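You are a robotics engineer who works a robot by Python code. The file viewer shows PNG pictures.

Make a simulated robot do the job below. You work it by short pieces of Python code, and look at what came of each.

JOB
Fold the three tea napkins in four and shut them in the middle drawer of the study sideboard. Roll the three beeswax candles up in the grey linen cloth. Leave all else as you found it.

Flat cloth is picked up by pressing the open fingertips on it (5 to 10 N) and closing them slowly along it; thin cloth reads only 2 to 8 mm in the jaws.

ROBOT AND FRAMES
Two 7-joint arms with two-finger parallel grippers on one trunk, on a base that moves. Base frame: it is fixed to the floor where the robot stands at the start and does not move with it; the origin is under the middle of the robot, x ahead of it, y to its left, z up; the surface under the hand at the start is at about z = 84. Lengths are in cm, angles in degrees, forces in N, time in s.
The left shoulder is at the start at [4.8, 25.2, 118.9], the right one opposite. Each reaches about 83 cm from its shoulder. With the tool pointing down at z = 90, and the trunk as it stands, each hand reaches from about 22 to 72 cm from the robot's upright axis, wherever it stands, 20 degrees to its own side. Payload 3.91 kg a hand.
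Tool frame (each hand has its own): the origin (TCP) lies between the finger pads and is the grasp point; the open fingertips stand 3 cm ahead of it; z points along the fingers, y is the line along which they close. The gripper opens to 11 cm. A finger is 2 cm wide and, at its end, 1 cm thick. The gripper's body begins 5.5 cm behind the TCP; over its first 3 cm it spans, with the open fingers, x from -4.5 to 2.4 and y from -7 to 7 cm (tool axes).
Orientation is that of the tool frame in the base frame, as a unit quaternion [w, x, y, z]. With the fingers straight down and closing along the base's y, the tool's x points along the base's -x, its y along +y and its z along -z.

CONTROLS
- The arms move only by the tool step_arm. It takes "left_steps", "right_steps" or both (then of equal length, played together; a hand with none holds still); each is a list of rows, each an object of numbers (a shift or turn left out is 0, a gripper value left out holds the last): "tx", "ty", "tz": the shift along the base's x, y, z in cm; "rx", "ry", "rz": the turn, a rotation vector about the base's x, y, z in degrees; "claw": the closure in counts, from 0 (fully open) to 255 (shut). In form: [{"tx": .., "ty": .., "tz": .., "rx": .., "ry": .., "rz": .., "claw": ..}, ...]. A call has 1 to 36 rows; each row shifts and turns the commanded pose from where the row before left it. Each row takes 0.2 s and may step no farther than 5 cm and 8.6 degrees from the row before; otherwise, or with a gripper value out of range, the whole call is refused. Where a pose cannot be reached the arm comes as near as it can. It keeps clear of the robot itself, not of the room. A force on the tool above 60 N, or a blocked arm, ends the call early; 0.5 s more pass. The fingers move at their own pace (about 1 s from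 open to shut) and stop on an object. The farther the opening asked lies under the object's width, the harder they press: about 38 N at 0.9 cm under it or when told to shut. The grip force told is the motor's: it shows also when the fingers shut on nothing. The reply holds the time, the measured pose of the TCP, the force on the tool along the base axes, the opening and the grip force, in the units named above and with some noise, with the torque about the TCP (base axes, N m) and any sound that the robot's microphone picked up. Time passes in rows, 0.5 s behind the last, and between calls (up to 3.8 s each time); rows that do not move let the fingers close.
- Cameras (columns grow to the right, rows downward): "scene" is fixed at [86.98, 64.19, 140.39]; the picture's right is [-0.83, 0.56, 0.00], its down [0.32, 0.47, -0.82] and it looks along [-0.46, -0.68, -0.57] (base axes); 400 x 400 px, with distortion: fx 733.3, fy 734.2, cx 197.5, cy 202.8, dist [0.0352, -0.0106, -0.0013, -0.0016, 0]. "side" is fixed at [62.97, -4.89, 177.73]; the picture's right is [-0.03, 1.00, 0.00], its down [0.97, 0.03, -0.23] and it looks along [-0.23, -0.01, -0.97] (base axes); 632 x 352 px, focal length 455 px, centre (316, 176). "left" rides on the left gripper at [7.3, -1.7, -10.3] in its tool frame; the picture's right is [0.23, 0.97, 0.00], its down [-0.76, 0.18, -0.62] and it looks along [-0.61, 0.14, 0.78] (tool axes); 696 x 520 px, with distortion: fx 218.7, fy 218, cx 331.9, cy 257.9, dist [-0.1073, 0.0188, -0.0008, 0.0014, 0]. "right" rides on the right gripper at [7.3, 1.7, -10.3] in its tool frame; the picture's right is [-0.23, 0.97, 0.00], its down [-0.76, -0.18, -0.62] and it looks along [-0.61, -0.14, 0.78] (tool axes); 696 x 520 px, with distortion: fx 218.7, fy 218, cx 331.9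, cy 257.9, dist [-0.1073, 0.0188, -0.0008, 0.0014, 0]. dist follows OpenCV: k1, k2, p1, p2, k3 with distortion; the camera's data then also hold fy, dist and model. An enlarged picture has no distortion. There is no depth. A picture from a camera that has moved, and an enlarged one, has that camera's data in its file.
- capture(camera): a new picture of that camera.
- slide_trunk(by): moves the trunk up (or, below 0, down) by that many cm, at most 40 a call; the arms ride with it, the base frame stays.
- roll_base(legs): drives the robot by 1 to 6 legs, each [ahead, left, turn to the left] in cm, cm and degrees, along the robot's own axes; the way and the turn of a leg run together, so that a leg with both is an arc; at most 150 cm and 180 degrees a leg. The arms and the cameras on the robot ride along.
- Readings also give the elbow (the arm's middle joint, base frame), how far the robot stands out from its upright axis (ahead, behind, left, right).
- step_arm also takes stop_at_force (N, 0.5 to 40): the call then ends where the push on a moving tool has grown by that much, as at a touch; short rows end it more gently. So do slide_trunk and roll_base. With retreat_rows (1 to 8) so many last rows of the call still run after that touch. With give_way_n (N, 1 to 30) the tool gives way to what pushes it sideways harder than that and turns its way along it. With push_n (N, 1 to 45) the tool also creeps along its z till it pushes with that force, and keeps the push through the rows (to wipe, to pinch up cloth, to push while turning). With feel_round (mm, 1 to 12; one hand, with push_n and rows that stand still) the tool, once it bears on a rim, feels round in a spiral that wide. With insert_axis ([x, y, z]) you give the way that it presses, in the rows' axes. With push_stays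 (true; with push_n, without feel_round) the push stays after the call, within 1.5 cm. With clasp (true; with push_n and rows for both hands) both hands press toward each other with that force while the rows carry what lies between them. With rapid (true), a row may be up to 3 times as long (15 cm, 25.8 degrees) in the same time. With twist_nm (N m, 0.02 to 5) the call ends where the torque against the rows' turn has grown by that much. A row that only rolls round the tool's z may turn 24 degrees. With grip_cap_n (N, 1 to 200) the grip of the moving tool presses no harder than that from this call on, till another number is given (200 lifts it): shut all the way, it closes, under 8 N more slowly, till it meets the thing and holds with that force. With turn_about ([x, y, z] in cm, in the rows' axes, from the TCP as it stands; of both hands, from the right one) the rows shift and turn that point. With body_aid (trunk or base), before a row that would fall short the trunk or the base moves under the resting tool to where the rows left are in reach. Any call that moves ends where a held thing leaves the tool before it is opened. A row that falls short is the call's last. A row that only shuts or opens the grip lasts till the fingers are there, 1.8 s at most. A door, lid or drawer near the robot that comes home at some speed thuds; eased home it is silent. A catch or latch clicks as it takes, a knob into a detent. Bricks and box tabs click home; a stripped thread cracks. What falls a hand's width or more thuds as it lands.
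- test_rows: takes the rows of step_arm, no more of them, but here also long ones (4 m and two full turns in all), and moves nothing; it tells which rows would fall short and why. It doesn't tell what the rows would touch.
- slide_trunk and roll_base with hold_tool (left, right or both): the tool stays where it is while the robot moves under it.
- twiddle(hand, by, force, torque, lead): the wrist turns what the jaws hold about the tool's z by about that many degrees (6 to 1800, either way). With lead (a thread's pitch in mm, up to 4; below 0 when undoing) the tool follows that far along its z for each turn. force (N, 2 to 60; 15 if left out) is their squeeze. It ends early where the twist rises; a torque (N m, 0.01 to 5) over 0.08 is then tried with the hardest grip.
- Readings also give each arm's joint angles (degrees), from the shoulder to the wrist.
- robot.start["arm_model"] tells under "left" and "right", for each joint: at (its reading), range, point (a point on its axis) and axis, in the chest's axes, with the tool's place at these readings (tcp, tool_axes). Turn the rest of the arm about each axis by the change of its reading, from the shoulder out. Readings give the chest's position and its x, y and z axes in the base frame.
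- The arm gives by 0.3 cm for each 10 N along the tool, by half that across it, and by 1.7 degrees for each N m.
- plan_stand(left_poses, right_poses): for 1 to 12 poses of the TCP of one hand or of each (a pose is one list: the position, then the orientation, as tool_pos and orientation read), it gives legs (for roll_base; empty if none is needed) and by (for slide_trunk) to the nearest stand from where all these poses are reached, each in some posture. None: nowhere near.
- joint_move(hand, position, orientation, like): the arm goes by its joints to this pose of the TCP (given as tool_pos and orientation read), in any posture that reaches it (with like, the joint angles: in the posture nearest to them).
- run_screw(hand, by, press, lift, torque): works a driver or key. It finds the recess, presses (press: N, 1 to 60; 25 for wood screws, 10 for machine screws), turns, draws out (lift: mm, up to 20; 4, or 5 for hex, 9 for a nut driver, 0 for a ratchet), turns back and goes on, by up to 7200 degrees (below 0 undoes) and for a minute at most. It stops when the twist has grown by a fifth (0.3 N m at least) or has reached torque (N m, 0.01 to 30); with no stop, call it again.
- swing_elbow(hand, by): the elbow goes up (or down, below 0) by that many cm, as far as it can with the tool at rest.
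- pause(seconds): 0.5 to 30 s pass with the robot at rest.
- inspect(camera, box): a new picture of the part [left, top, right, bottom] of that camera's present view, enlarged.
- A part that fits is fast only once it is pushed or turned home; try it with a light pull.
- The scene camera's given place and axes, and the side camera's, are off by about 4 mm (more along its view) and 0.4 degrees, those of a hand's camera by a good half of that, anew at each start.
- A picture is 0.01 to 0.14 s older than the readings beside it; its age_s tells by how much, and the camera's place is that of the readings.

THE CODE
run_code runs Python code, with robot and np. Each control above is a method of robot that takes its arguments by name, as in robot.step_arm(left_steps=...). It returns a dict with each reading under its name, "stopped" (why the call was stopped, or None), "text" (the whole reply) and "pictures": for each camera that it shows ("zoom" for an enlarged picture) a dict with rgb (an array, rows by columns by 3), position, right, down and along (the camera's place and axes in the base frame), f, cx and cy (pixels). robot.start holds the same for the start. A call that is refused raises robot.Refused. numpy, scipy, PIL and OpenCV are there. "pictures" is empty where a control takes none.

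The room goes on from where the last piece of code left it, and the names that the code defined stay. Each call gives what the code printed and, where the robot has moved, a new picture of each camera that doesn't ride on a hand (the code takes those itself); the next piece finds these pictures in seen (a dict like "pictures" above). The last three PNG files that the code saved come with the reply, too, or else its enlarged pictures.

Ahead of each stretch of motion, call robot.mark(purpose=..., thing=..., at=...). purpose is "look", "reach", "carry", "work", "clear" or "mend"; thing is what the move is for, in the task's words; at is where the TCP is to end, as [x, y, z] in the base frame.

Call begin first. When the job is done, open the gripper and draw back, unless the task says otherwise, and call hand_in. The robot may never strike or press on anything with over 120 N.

Request:
begin()

```text
The code runs in /workdir/runs/start0.
clock: 0.0
left_tool_pos: [36.63, 44.77, 100.7]
left_orientation: [-0.004, 0.0, 1.0, 0.001]
left_wrist_force: [0.0, 0.0, 0.0]
left_wrist_torque: [0.0, 0.0, 0.0]
left_width: 10.99
left_grasp_force: 0.0
left_joint angles: [74.6, 87.2, -51.1, 119.5, 90.0, -93.5, 31.8]
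left_elbow: [9.08, 58.29, 118.1]
right_tool_pos: [40.31, -28.98, 108.73]
right_orientation: [-0.002, -0.002, 1.0, 0.003]
right_wrist_force: [0.0, 0.0, 0.0]
right_wrist_torque: [0.0, 0.0, 0.0]
right_width: 10.99
right_grasp_force: 0.0
right_joint angles: [-5.9, 136.7, 26.1, 121.0, 123.4, -63.0, 44.3]
right_elbow: [18.6, -47.08, 140.2]
trunk travel left (down, up): [-44.8, 6.7]
robot x, y, heading: [0.01, -0.15, -0.0]
stands out: [46.0, 28.0, 65.0, 55.0]
chest position: [2.97, -0.0, 119.66]
chest axes: [[0.9336, 0.0, -0.3582], [0.0, 1.0, 0.0], [0.3582, 0.0, 0.9336]]
at 0 s; pictures: scene, side
```

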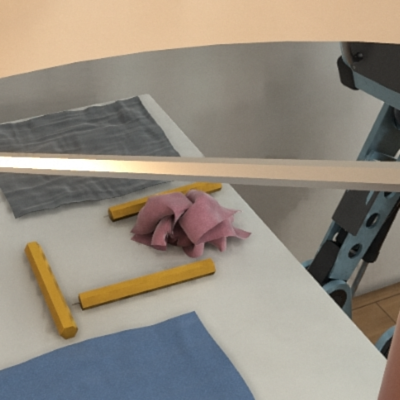

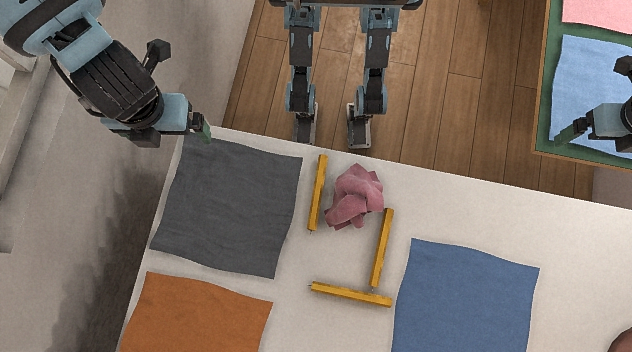

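```python
from PIL import Image
import json
print(robot.start.keys())
print(robot.start['arm_model'])
def save(p,name,scale=1):
    im=Image.fromarray(np.asarray(p['rgb']).astype(np.uint8))
    if scale!=1: im=im.resize((int(im.width*scale),int(im.height*scale)),Image.LANCZOS)
    im.save(name)
P={}
for c in ['left','right','side']:
    r=robot.capture(camera=c)
    P[c]=r['pictures'][c]
    print({k:v for k,v in P[c].items() if k!='rgb'})
    save(P[c],c+'.png',2 if c=='side' else 1.5)
print(r['text'])
```

```text
dict_keys(['stopped', 'text', 'clock', 'left_tool_pos', 'left_orientation', 'left_wrist_force', 'left_wrist_torque', 'left_width', 'left_grasp_force', 'left_joint angles', 'left_elbow', 'right_tool_pos', 'right_orientation', 'right_wrist_force', 'right_wrist_torque', 'right_width', 'right_grasp_force', 'right_joint angles', 'right_elbow', 'trunk travel left (down, up)', 'robot x, y, heading', 'stands out', 'chest position', 'chest axes', 'pictures', 'arm_model'])
{'left': {'at': [74.58, 87.18, -51.14, 119.5, 89.97, -93.46, 31.76], 'range': [[-66.0, 170.0], [-23.0, 147.0], [-147.0, 147.0], [2.0, 144.0], [-164.0, 164.0], [-115.0, 115.0], [-172.0, 172.0]], 'point': [[2.0, 18.2, 0.0], [2.0, 25.2, 0.0], [2.47, 35.17, -0.13], [6.33, 58.32, 0.76], [15.42, 55.71, 4.78], [31.6, 44.74, 12.15], [33.52, 44.75, 7.0]], 'axis': [[0.0, -1.0, 0.0], [0.2659, 0.0, 0.964], [-0.0475, -0.9988, 0.0131], [0.3971, -0.0309, -0.9173], [-0.7744, 0.5252, -0.3529], [-0.4924, -0.8505, -0.185], [-0.3499, -0.0012, 0.9368]], 'slides': [False, False, False, False, False, False, False], 'tcp': [38.24, 44.77, -5.64], 'tool_axes': [[-0.9368, -0.0004, -0.3499], [-0.0008, 1.0, 0.001], [0.3499, 0.0012, -0.9368]]}, 'right': {'at': [-5.85, 136.73, 26.05, 120.99, 123.41, -63.02, 44.29], 'range': [[-66.0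, 170.0], [-23.0, 147.0], [-147.0, 147.0], [2.0, 144.0], [-164.0, 164.0], [-115.0, 115.0], [-172.0, 172.0]], 'point': [[2.0, -18.2, 0.0], [2.0, -25.2, 0.0], [2.74, -32.04, 7.23], [7.24, -47.05, 24.73], [16.28, -42.16, 25.0], [32.03, -29.06, 20.93], [33.99, -29.03, 15.79]], 'axis': [[0.0, -1.0, 0.0], [-0.9948, 0.0, 0.102], [0.0742, -0.6854, 0.7243], [-0.3741, 0.6542, 0.6574], [0.7543, 0.627, -0.1947], [0.6564, -0.7133, 0.2457], [0.3557, 0.0054, -0.9346]], 'slides': [False, False, False, False, False, False, False], 'tcp': [38.79, -28.96, 3.17], 'tool_axes': [[-0.9346, -0.0037, -0.3557], [-0.0053, 1.0, 0.0037], [0.3557, 0.0054, -0.9346]]}}
{'position': array([ 29.48,  43.09, 111.05]), 'right': array([-0.2266,  0.974 ,  0.0024]), 'down': array([0.7671, 0.1769, 0.6167]), 'along': array([ 0.6003,  0.1416, -0.7871]), 'f': 218.7, 'cx': 331.9, 'cy': 257.9, 'fy': 218.0, 'dist': array([-0.1073,  0.0188, -0.0008,  0.0014,  0.    ]), 'model': 'radial', 'age_s': 0.104}
{'position': array([ 33.03, -27.39, 119.03]), 'right': array([0.2247, 0.9745, 0.0039]), 'down': array([ 0.7636, -0.1785,  0.6205]), 'along': array([ 0.6053, -0.1365, -0.7841]), 'f': 218.7, 'cx': 331.9, 'cy': 257.9, 'fy': 218.0, 'dist': array([-0.1073,  0.0188, -0.0008,  0.0014,  0.    ]), 'model': 'radial', 'age_s': 0.11}
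{'position': array([ 62.97,  -4.89, 177.73]), 'right': array([-0.0282,  0.9996,  0.    ]), 'down': array([ 0.9734,  0.0275, -0.2273]), 'along': array([-0.2272, -0.0064, -0.9738]), 'f': 454.7, 'cx': 316.0, 'cy': 176.0, 'age_s': 0.108}
taken
at 0 s; pictures: left.png, right.png, side.png
```

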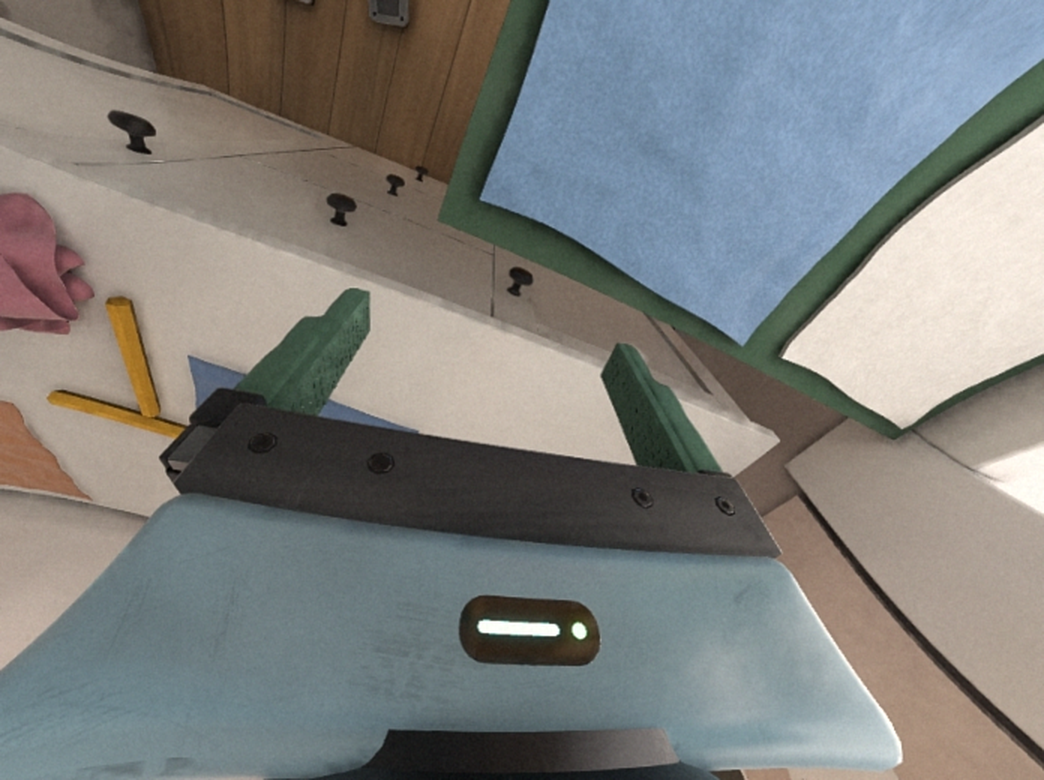

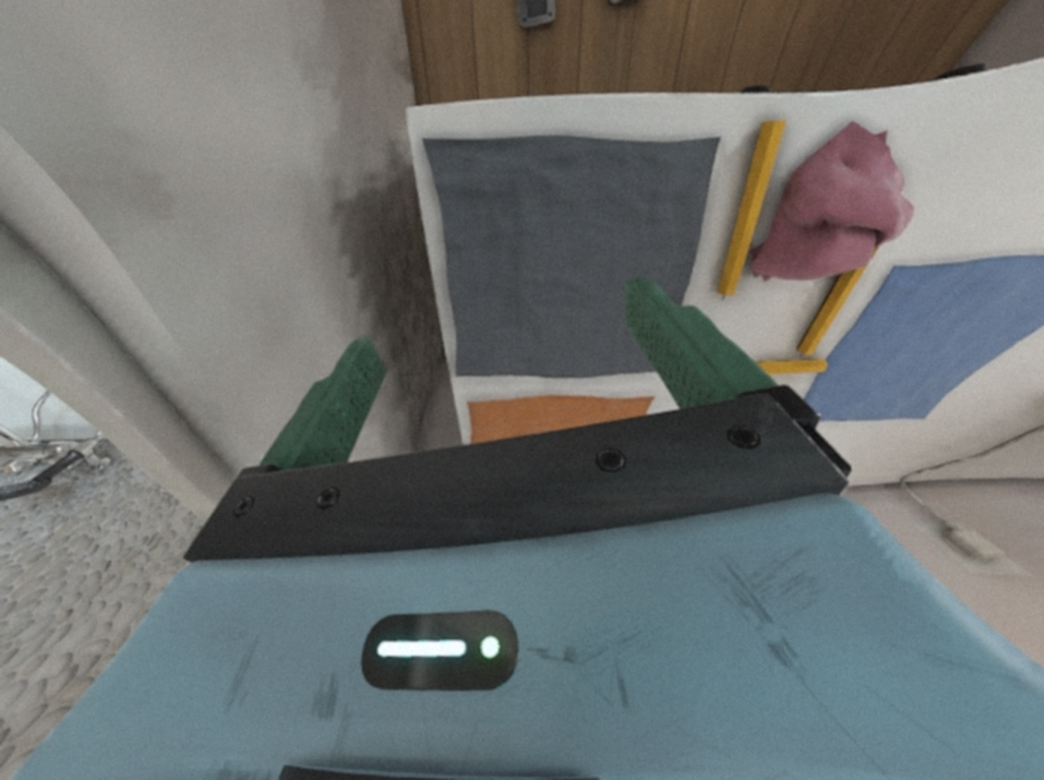

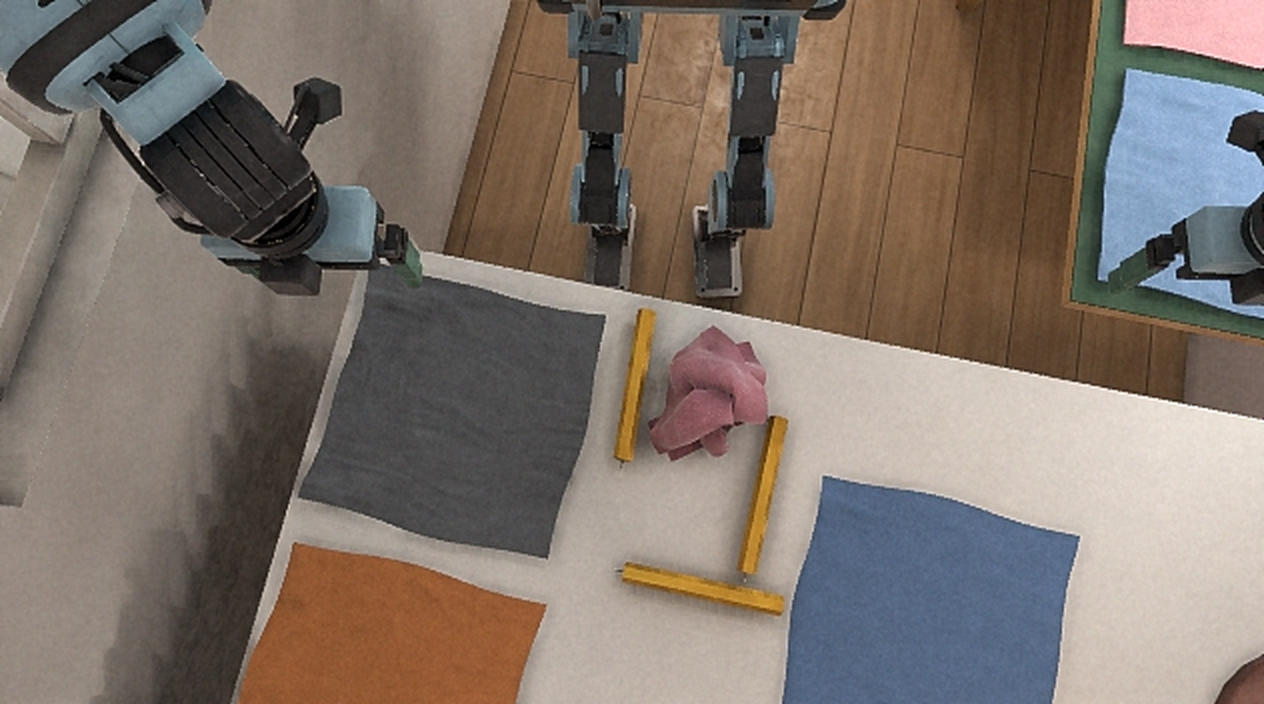

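```python
import cv2
def ray(p,u,v):
    K=np.array([[p['f'],0,p['cx']],[0,p.get('fy',p['f']),p['cy']],[0,0,1.]])
    if 'dist' in p and p['dist'] is not None:
        xy=cv2.undistortPointsIter(np.array([[[u,v]]],float),K,np.array(p['dist'],float),None,None,(cv2.TERM_CRITERIA_COUNT|cv2.TERM_CRITERIA_EPS,100,1e-9))[0,0]
    else:
        xy=np.array([(u-p['cx'])/p['f'],(v-p['cy'])/p.get('fy',p['f'])])
    d=xy[0]*np.array(p['right'])+xy[1]*np.array(p['down'])+np.array(p['along'])
    return np.array(p['position'],float),d/np.linalg.norm(d)
def onz(p,u,v,z):
    o,d=ray(p,u,v); return o+d*(z-o[2])/d[2]
def proj(p,X):
    X=np.atleast_2d(np.array(X,float))-np.array(p['position'])
    x=X@np.array(p['right']);y=X@np.array(p['down']);z=X@np.array(p['along'])
    x=x/z;y=y/z
    if 'dist' in p and p['dist'] is not None:
        k1,k2,p1,p2,k3=p['dist'];r2=x*x+y*y;s=1+k1*r2+k2*r2**2+k3*r2**3
        x,y=x*s+2*p1*x*y+p2*(r2+2*x*x),y*s+p1*(r2+2*y*y)+2*p2*x*y
    return np.stack([x*p['f']+p['cx'],y*p.get('fy',p['f'])+p['cy']],1)
def tri(*obs):
    A=np.zeros((3,3));b=np.zeros(3);R=[]
    for p,u,v in obs:
        o,d=ray(p,u,v);M=np.eye(3)-np.outer(d,d);A+=M;b+=M@o;R.append((o,M))
    X=np.linalg.solve(A,b)
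    return X,[round(float(np.linalg.norm(M@(X-o))),2) for o,M in R]
np.set_printoptions(precision=2,suppress=True,linewidth=150)
P['scene']=robot.capture(camera='scene')['pictures']['scene']
r=robot.inspect(camera='side',box=[480,0,632,200]); Z1=r['pictures']['zoom']; save(Z1,'z1.png'); print(Z1['rgb'].shape,{k:v for k,v in Z1.items() if k!='rgb'})
r=robot.inspect(camera='left',box=[0,0,500,300]); Z2=r['pictures']['zoom']; save(Z2,'z2.png'); print(Z2['rgb'].shape,{k:v for k,v in Z2.items() if k!='rgb'})
r=robot.inspect(camera='left',box=[280,0,696,520]); Z3=r['pictures']['zoom']; save(Z3,'z3.png'); print(Z3['rgb'].shape)
```

```text
(352, 632, 3) {'position': array([ 62.97,  -4.89, 177.73]), 'right': array([-0.03,  1.  ,  0.  ]), 'down': array([ 0.97,  0.03, -0.23]), 'along': array([-0.23, -0.01, -0.97]), 'f': 800.2, 'cx': 75.8, 'cy': 309.8, 'age_s': 0.108}
(517, 696, 3) {'position': array([ 29.48,  43.09, 111.05]), 'right': array([-0.23,  0.97,  0.  ]), 'down': array([0.77, 0.18, 0.62]), 'along': array([ 0.6 ,  0.14, -0.79]), 'f': 257.9, 'cx': 464.4, 'cy': 372.6, 'age_s': 0.104}
(517, 696, 3)
at 0 s; pictures: z1.png, z2.png, z3.png
```

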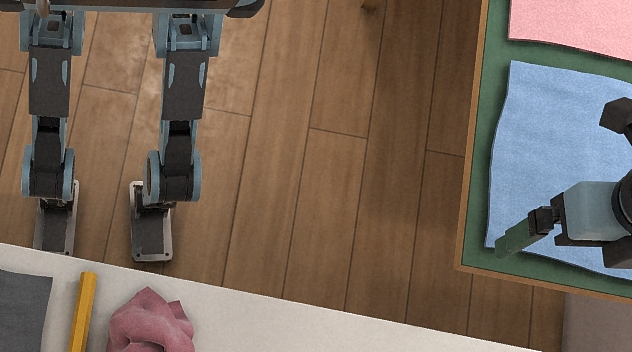

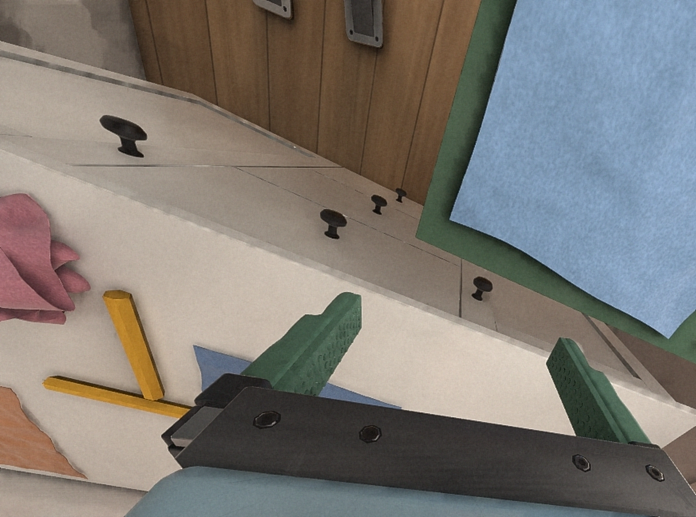

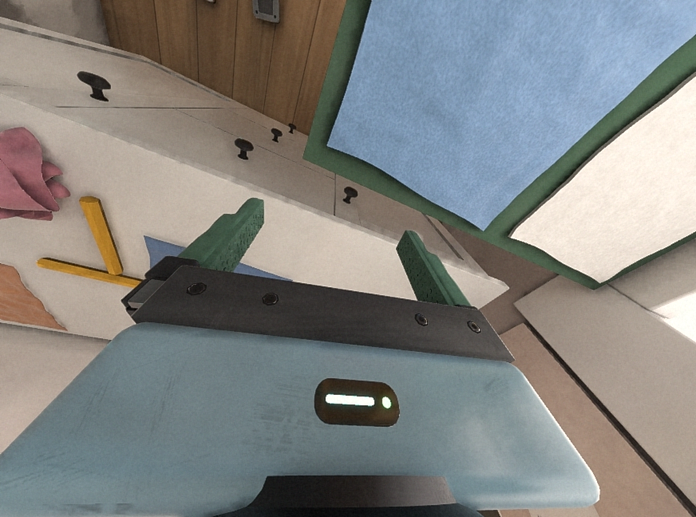

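```python
S=P['side'];L=P['left'];R=P['right'];C=P['scene']
def s2(u,v): return (S,u/2-0.25,v/2-0.25)
def l15(u,v): return (L,u/1.5-1/6,v/1.5-1/6)
def r15(u,v): return (R,u/1.5-1/6,v/1.5-1/6)
print('grey near-left',tri(s2(605,316),r15(720,137)))
print('grey far-left',tri(s2(548,558),(C,15,218)))
print('grey far-right',tri(s2(299,497),r15(456,375)))
print('blue near right',tri(s2(823,477),r15(893,266),l15(189,356),(C,195,311)))
print('orange',tri(s2(546,604),r15(654,397)),tri(s2(294,544),r15(469,401)))
print('green corner',tri(s2(1070,300),l15(441,218)))
print('blue napkin corner',tri(s2(1099,281),l15(481,199)))
print('sideboard corner', tri(r15(407,107),(C,148,94)))
for n,(u,v) in dict(a=(424,252),b=(1263,418),c=(232,703),d=(368,270)).items(): print(n,onz(*s2(u,v),84))
save(C,'scene.png',2.5)
```

```text
grey near-left (array([36.8 , -8.2 , 84.76]), [0.66, 0.66])
grey far-left (array([ 62.7 , -13.52,  83.3 ]), [0.17, 0.17])
grey far-right (array([ 57.16, -38.91,  83.61]), [0.31, 0.31])
blue near right (array([53.3 , 14.93, 84.2 ]), [0.67, 0.98, 0.02, 0.4])
orange (array([ 66.72, -12.85,  84.56]), [0.55, 0.55]) (array([ 61.86, -38.6 ,  83.87]), [0.49, 0.49])
green corner (array([34.65, 40.22, 86.1 ]), [0.01, 0.01])
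blue napkin corner (array([32.76, 42.8 , 87.19]), [0.09, 0.09])
sideboard corner (array([ 28.92, -34.77,  82.95]), [0.68, 0.68])
a [ 30.53 -28.47  84.  ]
b [46.25 60.29 84.  ]
c [ 77.13 -43.39  84.  ]
d [ 32.75 -34.35  84.  ]
at 0 s; pictures: scene.png
```

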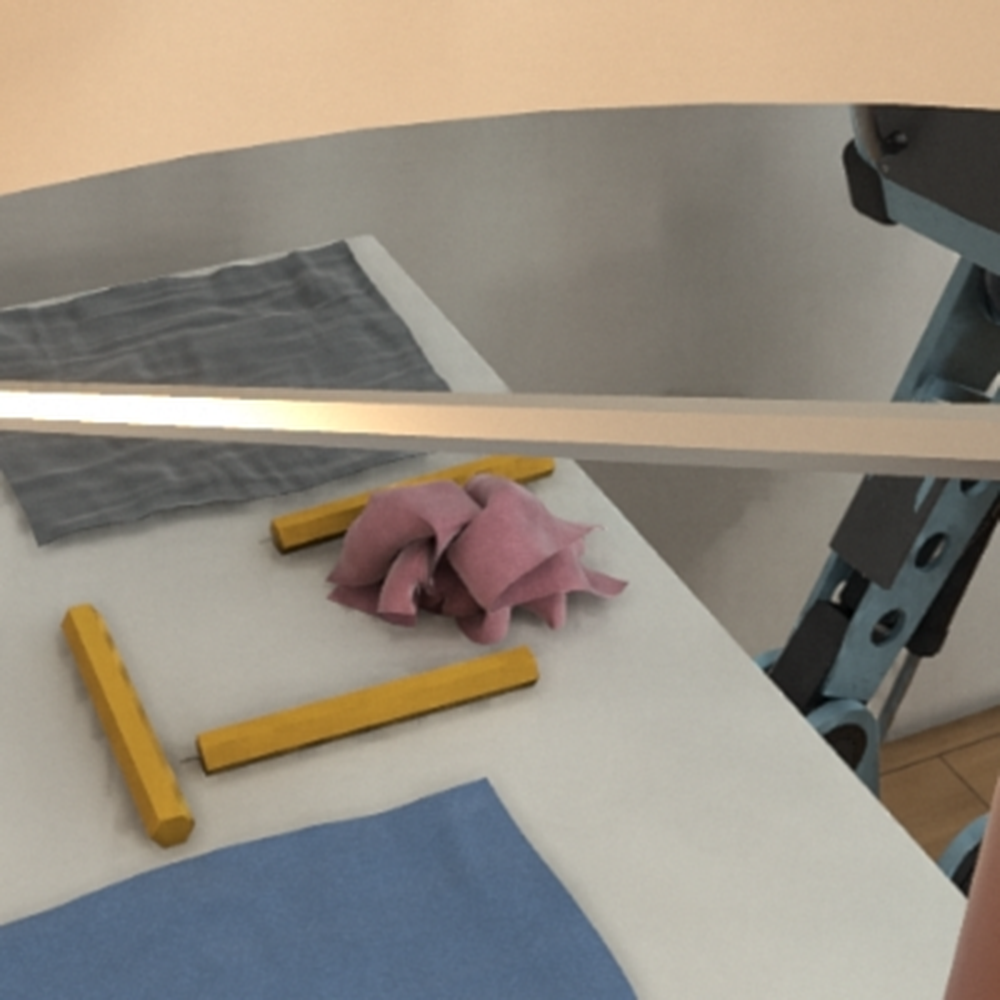

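```python
TH=np.radians(-10.04)
U=np.array([np.cos(TH),np.sin(TH),0]);V=np.array([-np.sin(TH),np.cos(TH),0]);Zv=np.array([0,0,1.])
M=np.stack([U,V,Zv],1)
def room(X): return np.array(X)@M
def base(X): return np.array(X,float)@M.T
def onu(p,u,v,uu):
    o,d=ray(p,u,v); return o+d*(uu-o@U)/(d@U)
for n,(a,b) in dict(k_r_base=(140,151),k_r_head=(131,121),k1b=(339,222),k1h=(341,202),k2b=(393,194),k2h=(396,180),k3b=(420,179),k3h=(422,170),klb=(514,293),klh=(520,275),gapR_top=(75,163),gapR_bot=(350,148),gapL_top=(493,315),gapL_b=(494,247),h1=(420,226),h1b=(490,253),h0=(240,157)).items():
    print(n,[room(onu(*l15(a,b),uu)) for uu in (33.5,36.5)])
print('knob R from right cam',[room(onz(*r15(755,88),z)) for z in (60,65,70)],[room(onz(*r15(965,70),z)) for z in (70,75)])
print(tri(l15(131,121),r15(755,88)), tri(l15(341,202),r15(965,70)))
def topview(p,z,u0,u1,v0,v1,s=8,grid=10):
    # picture: up = +u, left = +v
    H=int((u1-u0)*s);W=int((v1-v0)*s)
    uu=u1-(np.arange(H)+.5)/s; vv=v1-(np.arange(W)+.5)/s
    UU,VV=np.meshgrid(uu,vv,indexing='ij')
    X=base(np.stack([UU.ravel(),VV.ravel(),np.full(UU.size,z)],1))
    px=proj(p,X).reshape(H,W,2).astype(np.float32)
    D=X-np.array(p['position']); zz=D@np.array(p['along']); bad=(zz<0.4*np.linalg.norm(D,axis=1)).reshape(H,W)
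    px[bad]=-10
    im=cv2.remap(np.asarray(p['rgb']).astype(np.uint8),px[...,0],px[...,1],cv2.INTER_CUBIC)
    im=np.ascontiguousarray(im)
    if grid:
        ov=im.copy()
        for g in np.arange(np.ceil(u0/grid)*grid,u1,grid):
            y=int(round((u1-g)*s-.5));cv2.line(ov,(0,y),(W,y),(255,255,0),1);cv2.putText(im,str(int(g)),(2,y-2),0,0.4,(255,0,0),1);cv2.putText(ov,str(int(g)),(2,y-2),0,0.4,(255,0,0),1)
        for g in np.arange(np.ceil(v0/grid)*grid,v1,grid):
            x=int(round((v1-g)*s-.5));cv2.line(ov,(x,0),(x,H),(255,255,0),1);cv2.putText(im,str(int(g)),(x+2,12),0,0.4,(255,0,0),1);cv2.putText(ov,str(int(g)),(x+2,12),0,0.4,(255,0,0),1)
        im=cv2.addWeighted(im,0.65,ov,0.35,0)
    return im
Image.fromarray(topview(S,84,0,90,-45,75,9)).save('t1.png')
Image.fromarray(topview(L,86.5,-10,90,0,130,8)).save('t2.png')
Image.fromarray(topview(R,84,20,100,-45,75,9)).save('t3.png')
```

```text
k_r_base [array([33.5 , 16.13, 76.73]), array([36.5 ,  8.25, 68.14])]
k_r_head [array([33.5 ,  8.72, 68.86]), array([36.5 , -1.01, 58.3 ])]
k1b [array([33.5 , 35.27, 76.  ]), array([36.5 , 32.19, 67.22])]
k1h [array([33.5 , 32.71, 69.09]), array([36.5 , 28.99, 58.58])]
k2b [array([33.5 , 35.21, 54.85]), array([36.5 , 32.12, 40.78])]
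k2h [array([33.5 , 32.55, 43.01]), array([36.5 , 28.78, 25.98])]
k3b [array([33.5 , 34.75, 31.29]), array([36.5 , 31.54, 11.32])]
k3h [array([33.5 , 32.33, 16.99]), array([36.5 , 28.51, -6.56])]
klb [array([33.5 , 54.67, 76.7 ]), array([36.5 , 56.44, 68.11])]
klh [array([33.5 , 55.84, 69.48]), array([36.5 , 57.92, 59.07])]
gapR_top [array([33.5 , 18.48, 84.52]), array([36.5 , 11.2 , 77.88])]
gapR_bot [array([33.5 , 18.23, 28.19]), array([36.5 , 10.88,  7.44])]
gapL_top [array([33.5 , 52.26, 84.19]), array([36.5 , 53.44, 77.46])]
gapL_b [array([33.5 , 52.16, 61.44]), array([36.5 , 53.3 , 49.02])]
h1 [array([33.5 , 41.91, 66.25]), array([36.5 , 40.49, 55.03])]
h1b [array([33.5 , 51.6 , 65.38]), array([36.5 , 52.61, 53.95])]
h0 [array([33.5 , 18.73, 66.12]), array([36.5 , 11.5 , 54.87])]
knob R from right cam [array([30.79, 16.44, 60.  ]), array([31.34, 13.25, 65.  ]), array([31.89, 10.06, 70.  ])] [array([31.81, 33.71, 70.  ]), array([32.37, 28.11, 75.  ])]
(array([33.74,  4.17, 70.37]), [0.59, 0.59]) (array([37.73, 27.01, 70.72]), [0.59, 0.59])
at 0 s; pictures: t1.png, t2.png, t3.png
```

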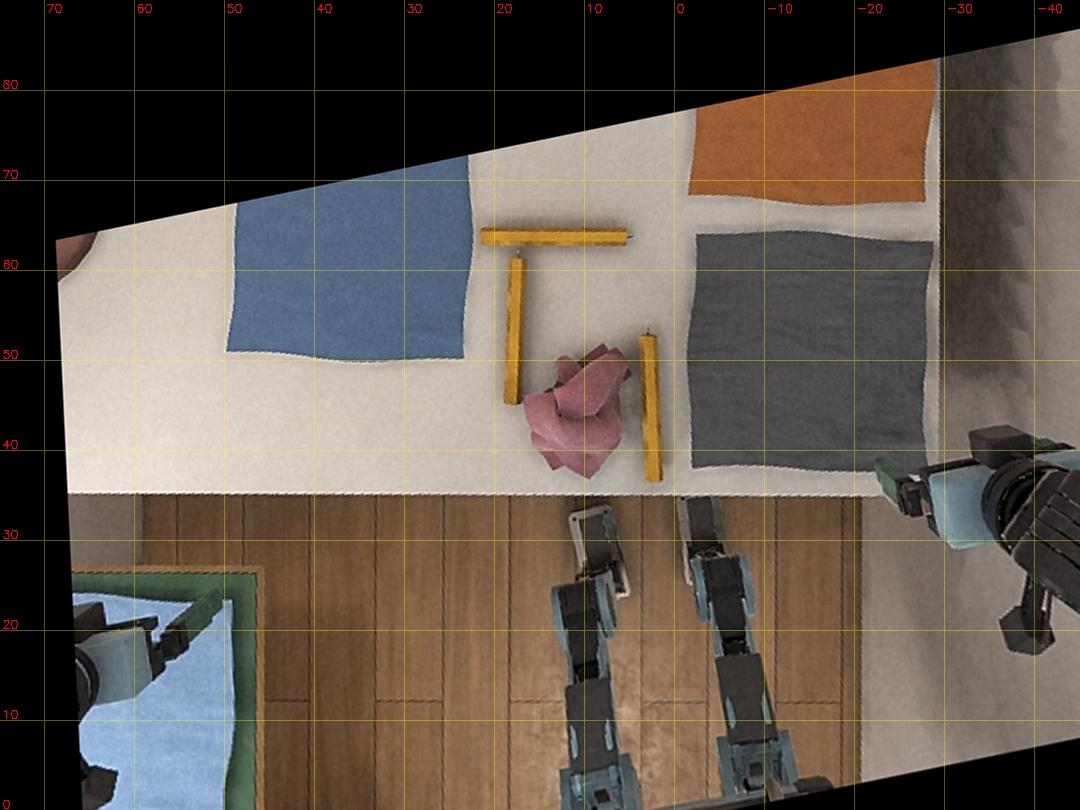

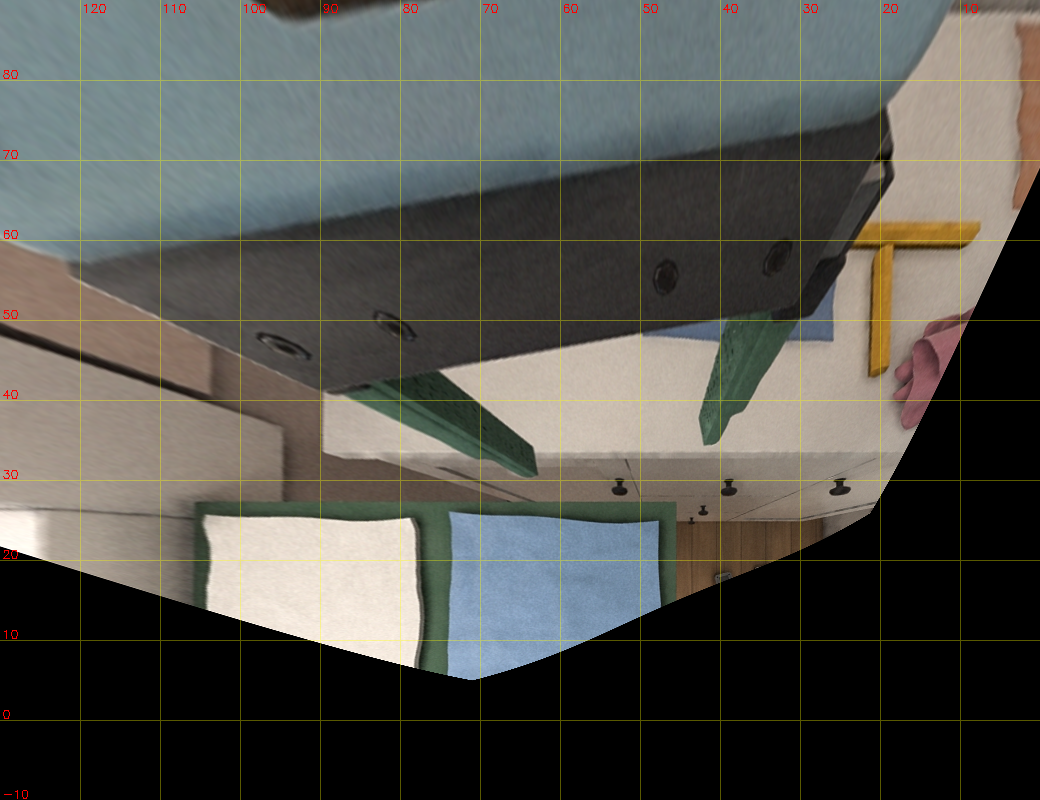

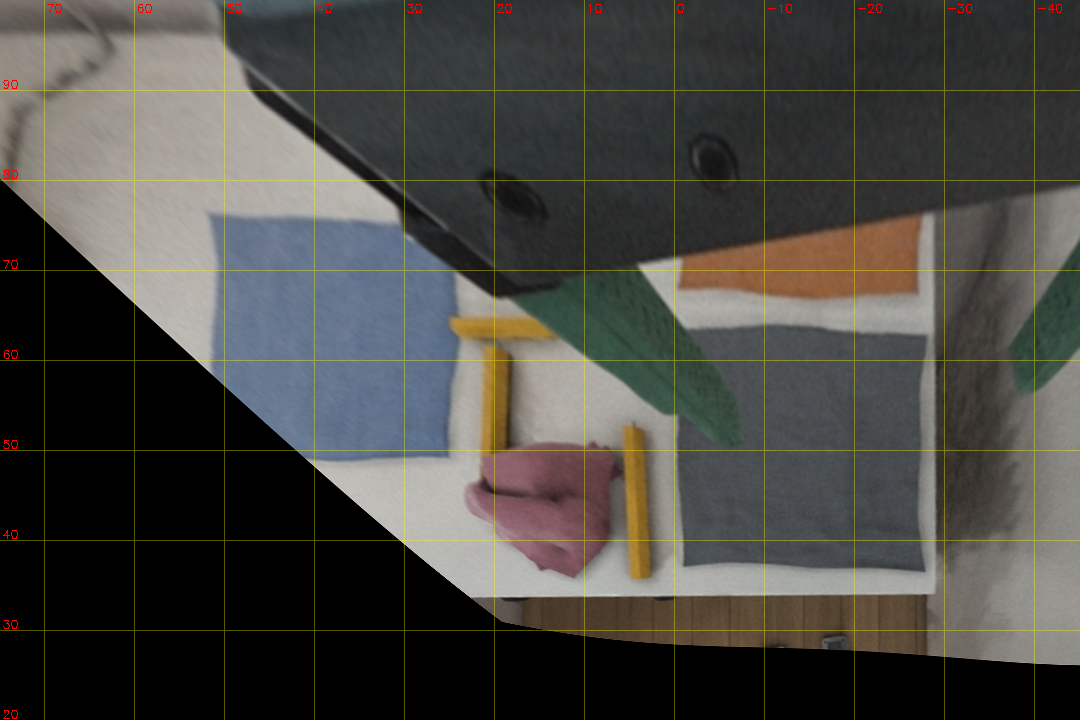

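```python
def planeview(p,O,A,B,a0,a1,b0,b1,s=8,grid=10,minc=0.3):
    # O origin (room), A to the right in the picture, B up in the picture
    O,A,B=[np.array(x,float) for x in (O,A,B)]
    W=int((a1-a0)*s);H=int((b1-b0)*s)
    aa=a0+(np.arange(W)+.5)/s; bb=b1-(np.arange(H)+.5)/s
    BB,AA=np.meshgrid(bb,aa,indexing='ij')
    X=base(O+AA.reshape(-1,1)*A+BB.reshape(-1,1)*B)
    px=proj(p,X).reshape(H,W,2).astype(np.float32)
    D=X-np.array(p['position']); zz=D@np.array(p['along']); px[(zz<minc*np.linalg.norm(D,axis=1)).reshape(H,W)]=-10
    im=np.ascontiguousarray(cv2.remap(np.asarray(p['rgb']).astype(np.uint8),px[...,0],px[...,1],cv2.INTER_CUBIC))
    if grid:
        ov=im.copy()
        for g in np.arange(np.ceil(b0/grid)*grid,b1,grid):
            y=int(round((b1-g)*s-.5));cv2.line(ov,(0,y),(W,y),(255,255,0),1)
            for q in(im,ov):cv2.putText(q,str(int(g)),(2,y-2),0,0.4,(255,0,0),1)
        for g in np.arange(np.ceil(a0/grid)*grid,a1,grid):
            x=int(round((g-a0)*s-.5));cv2.line(ov,(x,0),(x,H),(255,255,0),1)
            for q in(im,ov):cv2.putText(q,str(int(g)),(x+2,12),0,0.4,(255,0,0),1)
        im=cv2.addWeighted(im,0.7,ov,0.3,0)
    return im
a=planeview(S,[0,-44.4,0],[1,0,0],[0,0,1],-40,100,0,150,4)
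b=planeview(R,[0,-44.4,0],[1,0,0],[0,0,1],-40,100,0,150,4)
Image.fromarray(np.hstack([a,b])).save('w.png')
r=robot.inspect(camera='left',box=[0,0,330,200]); Z2=r['pictures']['zoom']
a=planeview(L,[36.5,0,0],[0,-1,0],[0,0,1],-100,35,0,90,8)
Image.fromarray(a).save('f.png')
Image.fromarray(topview(S,0,-70,40,-60,120,6)).save('fl.png')
print(room(S['position']),room(L['position']),room(R['position']),room(C['position']))
```

```text
[ 62.86   6.16 177.73] [ 21.52  47.57 111.05] [ 37.3  -21.21 119.03] [ 74.46  78.37 140.39]
at 0 s; pictures: w.png, f.png, fl.png
```

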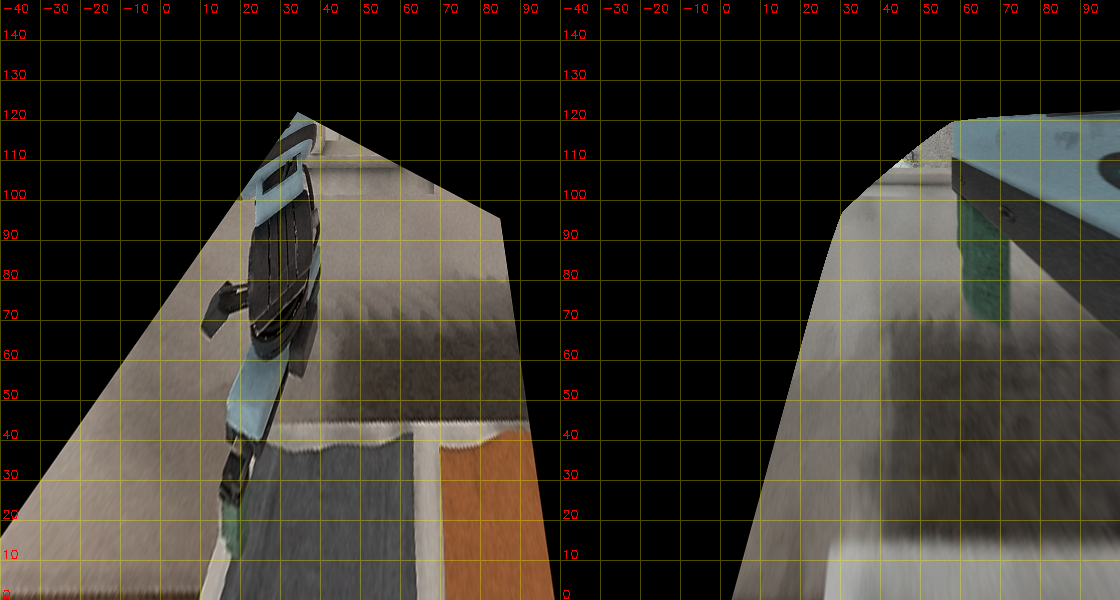

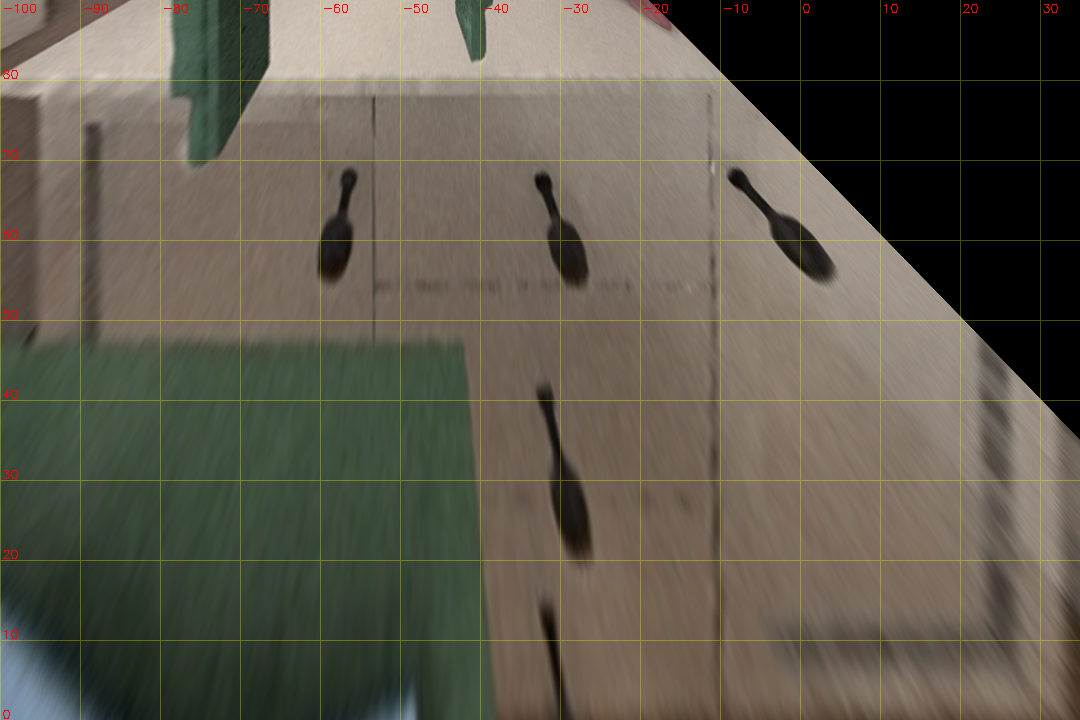

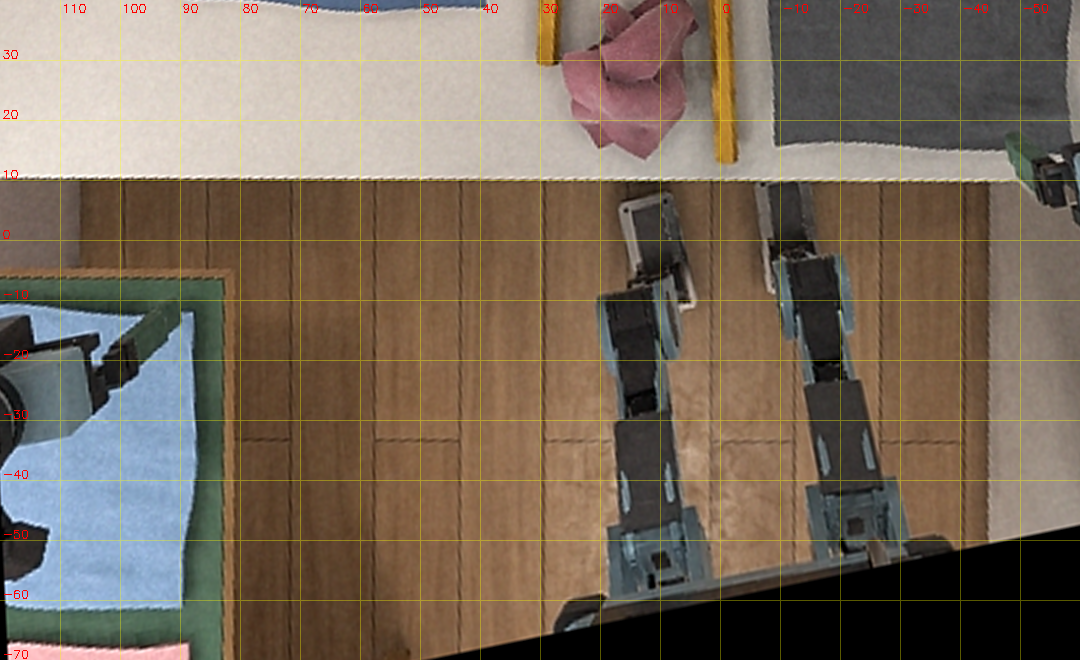

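```python
def zoom(cam,box,name):
    r=robot.inspect(camera=cam,box=box); z=r['pictures']['zoom']; save(z,name,1.6); return z
Za=zoom('side',[470,0,632,90],'z1.png')
Zb=zoom('side',[140,120,420,300],'z2.png')
Zc=zoom('side',[240,0,460,160],'z3.png')
```

```text
at 0 s; pictures: z1.png, z2.png, z3.png
```

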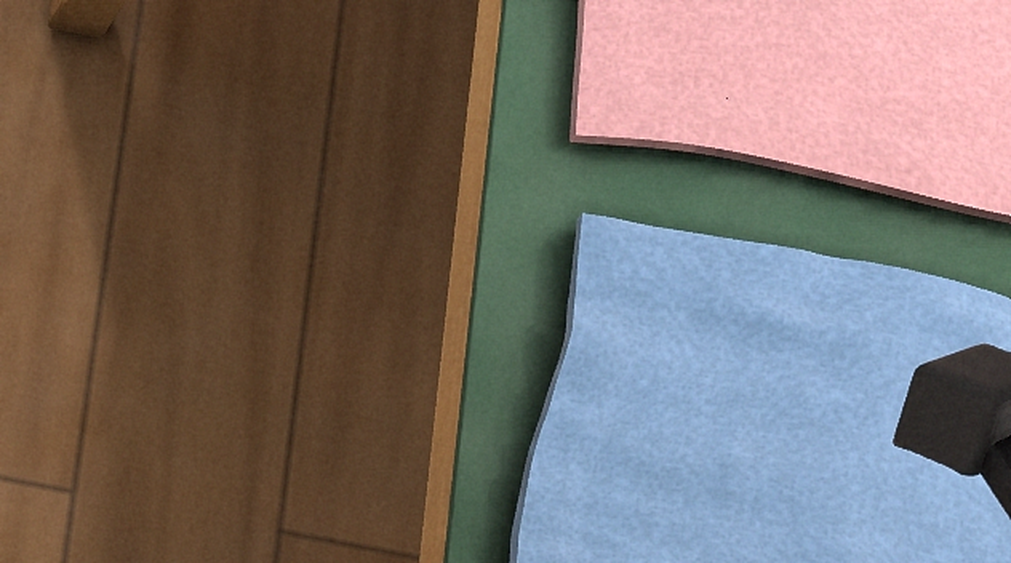

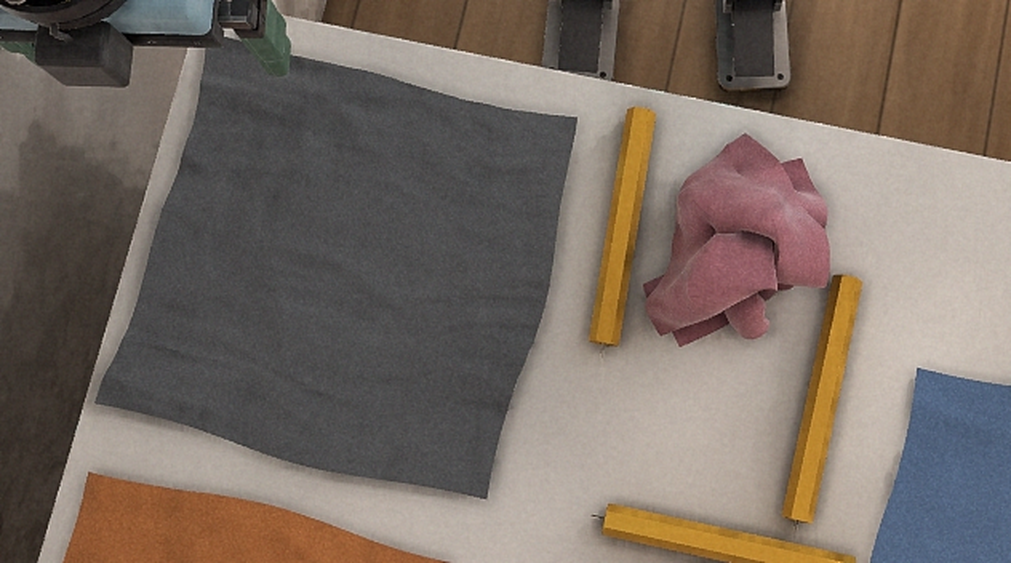

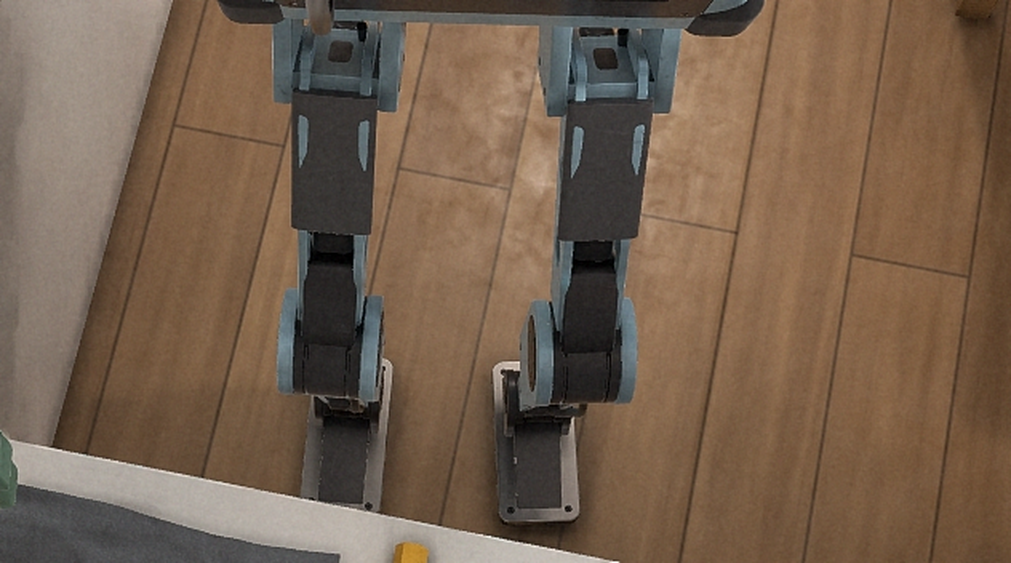

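```python
from scipy.spatial.transform import Rotation as Rot, Slerp
from scipy.interpolate import PchipInterpolator
ST=dict(robot.start)
def upd(r):
    for k,v in r.items():
        if k not in('pictures',): ST[k]=v
    return r
def q2R(q): return Rot.from_quat([q[1],q[2],q[3],q[0]])
def R2q(R_): x=R_.as_quat(); return [float(x[3]),float(x[0]),float(x[1]),float(x[2])]
RM=Rot.from_matrix(M); R0=Rot.from_matrix(np.diag([-1.,1,-1]))
def ori(yaw,tilt=0,roll=0):
    # room orientation: yaw = way the hand faces (away from its camera); tilt>0 fingers lean that way; roll>0 fingers lean to the hand's left
    return Rot.from_euler('z',yaw,degrees=True)*Rot.from_euler('y',-tilt,degrees=True)*Rot.from_euler('x',roll,degrees=True)*R0
def pose(h): return room(ST[h+'_tool_pos']), RM.inv()*q2R(ST[h+'_orientation'])
def tip(h):
    p,R_=pose(h); return p+R_.apply([0,0,3.])
def ytr(R_):
    e=(R_*R0.inv()).as_euler('ZYX',degrees=True); return np.array([e[0],-e[1],e[2]])
def status():
    for h in('left','right'):
        p,R_=pose(h)
        print(h,'tcp',p,'tip',tip(h),'ytr',ytr(R_),'w',ST[h+'_width'],'grip',ST[h+'_grasp_force'],'F',room(ST[h+'_wrist_force']),'elbow',room(ST[h+'_elbow']),'q',ST[h+'_joint angles'])
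    x,y,hd=ST['robot x, y, heading']
    print('robot',room([x,y,0])[:2],'heading',round(hd-np.degrees(TH),1),'chest',room(ST['chest position']),'trunk',ST['trunk travel left (down, up)'],'out',ST['stands out'],'clock',ST['clock'],'stopped',ST['stopped'])
def claw(w): return int(np.clip(round(255*(1-w/11.0)),0,255))
def torows(h,poses,widths=None):
    p,R_=pose(h); rows=[]
    for i,(pp,RR) in enumerate(poses):
        d=base(np.array(pp)-p); rv=base((RR*R_.inv()).as_rotvec(degrees=True))
        row=dict(tx=float(d[0]),ty=float(d[1]),tz=float(d[2]),rx=float(rv[0]),ry=float(rv[1]),rz=float(rv[2]))
        if widths is not None and widths[i] is not None: row['claw']=claw(widths[i])
        rows.append(row); p,R_=np.array(pp,float),RR
    return rows
def ease(n,a=0.25):
    t=np.linspace(0,1,201); v=np.minimum(1,np.minimum(t,1-t)/a+0.15); s=np.concatenate([[0],np.cumsum((v[1:]+v[:-1])/2)]); s/=s[-1]
    return np.interp(np.arange(1,n+1)/n,t,s)
def curve(h,way,N=400):
    # way: list of (pos, Rot or None); a smooth curve from the present pose through them
    p,R_=pose(h); Ps=[p];Rs=[R_]
    for pp,RR in way: Ps.append(np.array(pp,float)); Rs.append(RR if RR is not None else Rs[-1])
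    Ps=np.array(Ps)
    seg=[max(np.linalg.norm(Ps[i+1]-Ps[i]),np.degrees((Rs[i+1]*Rs[i].inv()).magnitude())*0.55,1e-3) for i in range(len(Ps)-1)]
    t=np.concatenate([[0],np.cumsum(seg)]);Ltot=t[-1];t/=Ltot
    f=PchipInterpolator(t,Ps) if len(Ps)>2 else (lambda s:Ps[0]+np.outer(s,Ps[1]-Ps[0]))
    sl=Slerp(t,Rot.concatenate(Rs))
    ss=np.linspace(0,1,N);pp=f(ss);rr=sl(ss)
    dl=np.maximum(np.linalg.norm(np.diff(pp,axis=0),axis=1),np.degrees((rr[1:]*rr[:-1].inv()).magnitude())*0.58)+1e-9
    al=np.concatenate([[0],np.cumsum(dl)])
    def at(s):
        x=np.clip(np.interp(np.array(s)*al[-1],al,ss),0,1); return list(zip(f(x),sl(x)))
    return at,al[-1]
def plan(left=None,right=None,wl=None,wr=None,step=3.6,n=None):
    cs={h:curve(h,w) for h,w in(('left',left),('right',right)) if w is not None}
    if n is None: n=max(2,int(np.ceil(max(c[1] for c in cs.values())/step*1.25)))
    s=ease(n); out={}
    for h,w in(('left',wl),('right',wr)):
        if h in cs: out[h+'_steps']=torows(h,cs[h][0](s),[w]*n)
    return out
def test(kw):
    r=robot.test_rows(**kw); print(r['text']); return r
def go(kw,**opt):
    n=len(list(kw.values())[0]); r=None
    for i in range(0,n,36):
        r=upd(robot.step_arm(**{k:v[i:i+36] for k,v in kw.items()},**opt))
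        if r['stopped']: print('STOPPED',r['stopped']); break
    return r
def mark(purpose,thing,at): robot.mark(purpose=purpose,thing=thing,at=[float(x) for x in base(at)])
def cap(c,name=None,scale=1.5):
    p=robot.capture(camera=c)['pictures'][c]
    if name: save(p,name,scale)
    return p
def leg_to(u,v,head):
    # one arc leg cannot be assumed straight: return plain shift in the robot's own axes
    x,y,hd=ST['robot x, y, heading']; d=base([u,v,0])[:2]-np.array([x,y]); a=np.radians(hd)
    return [float(d[0]*np.cos(a)+d[1]*np.sin(a)),float(-d[0]*np.sin(a)+d[1]*np.cos(a)),float(head+np.degrees(TH)-hd)]
status()
kw=plan(left=[(room([39,18,119]),ori(10))]); print(len(kw['left_steps'])); r=test(kw); print(r.keys())
def P7(p,R_): return [float(x) for x in base(p)]+R2q(RM*R_)
r=robot.plan_stand(left_poses=[P7([0,72,89],ori(0)),P7([0,50,89],ori(0))],right_poses=[P7([22,72,89],ori(180)),P7([22,50,89],ori(180))]); print(r['text'])
r=robot.plan_stand(left_poses=[P7([0,102,89],ori(0)),P7([0,80,89],ori(0))],right_poses=[P7([22,102,89],ori(180)),P7([22,80,89],ori(180))]); print(r['text'])
```

```text
left tcp [ 28.26  50.47 100.7 ] tip [28.24 50.47 97.7 ] ytr [10.04 -0.46  0.11] w 10.99 grip 0.0 F [0. 0. 0.] elbow [ -1.22  58.98 118.1 ] q [74.6, 87.2, -51.1, 119.5, 90.0, -93.5, 31.8]
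right tcp [ 44.74 -21.51 108.73] tip [ 44.73 -21.49 105.73] ytr [10.27 -0.23  0.34] w 10.99 grip 0.0 F [0. 0. 0.] elbow [ 26.52 -43.12 140.2 ] q [-5.9, 136.7, 26.1, 121.0, 123.4, -63.0, 44.3]
robot [ 0.04 -0.15] heading 10.0 chest [  2.92   0.52 119.66] trunk [-44.8, 6.7] out [46.0, 28.0, 65.0, 55.0] clock 0.0 stopped None
12
every row is in reach
dict_keys(['stopped', 'text', 'every row is in reach', 'pictures'])
legs: [[0.0, 22.5, 0.0], [0.0, 0.0, 60.0]]
by: -10.0
legs: None
by: None
at 0 s; pictures: scene, side
```

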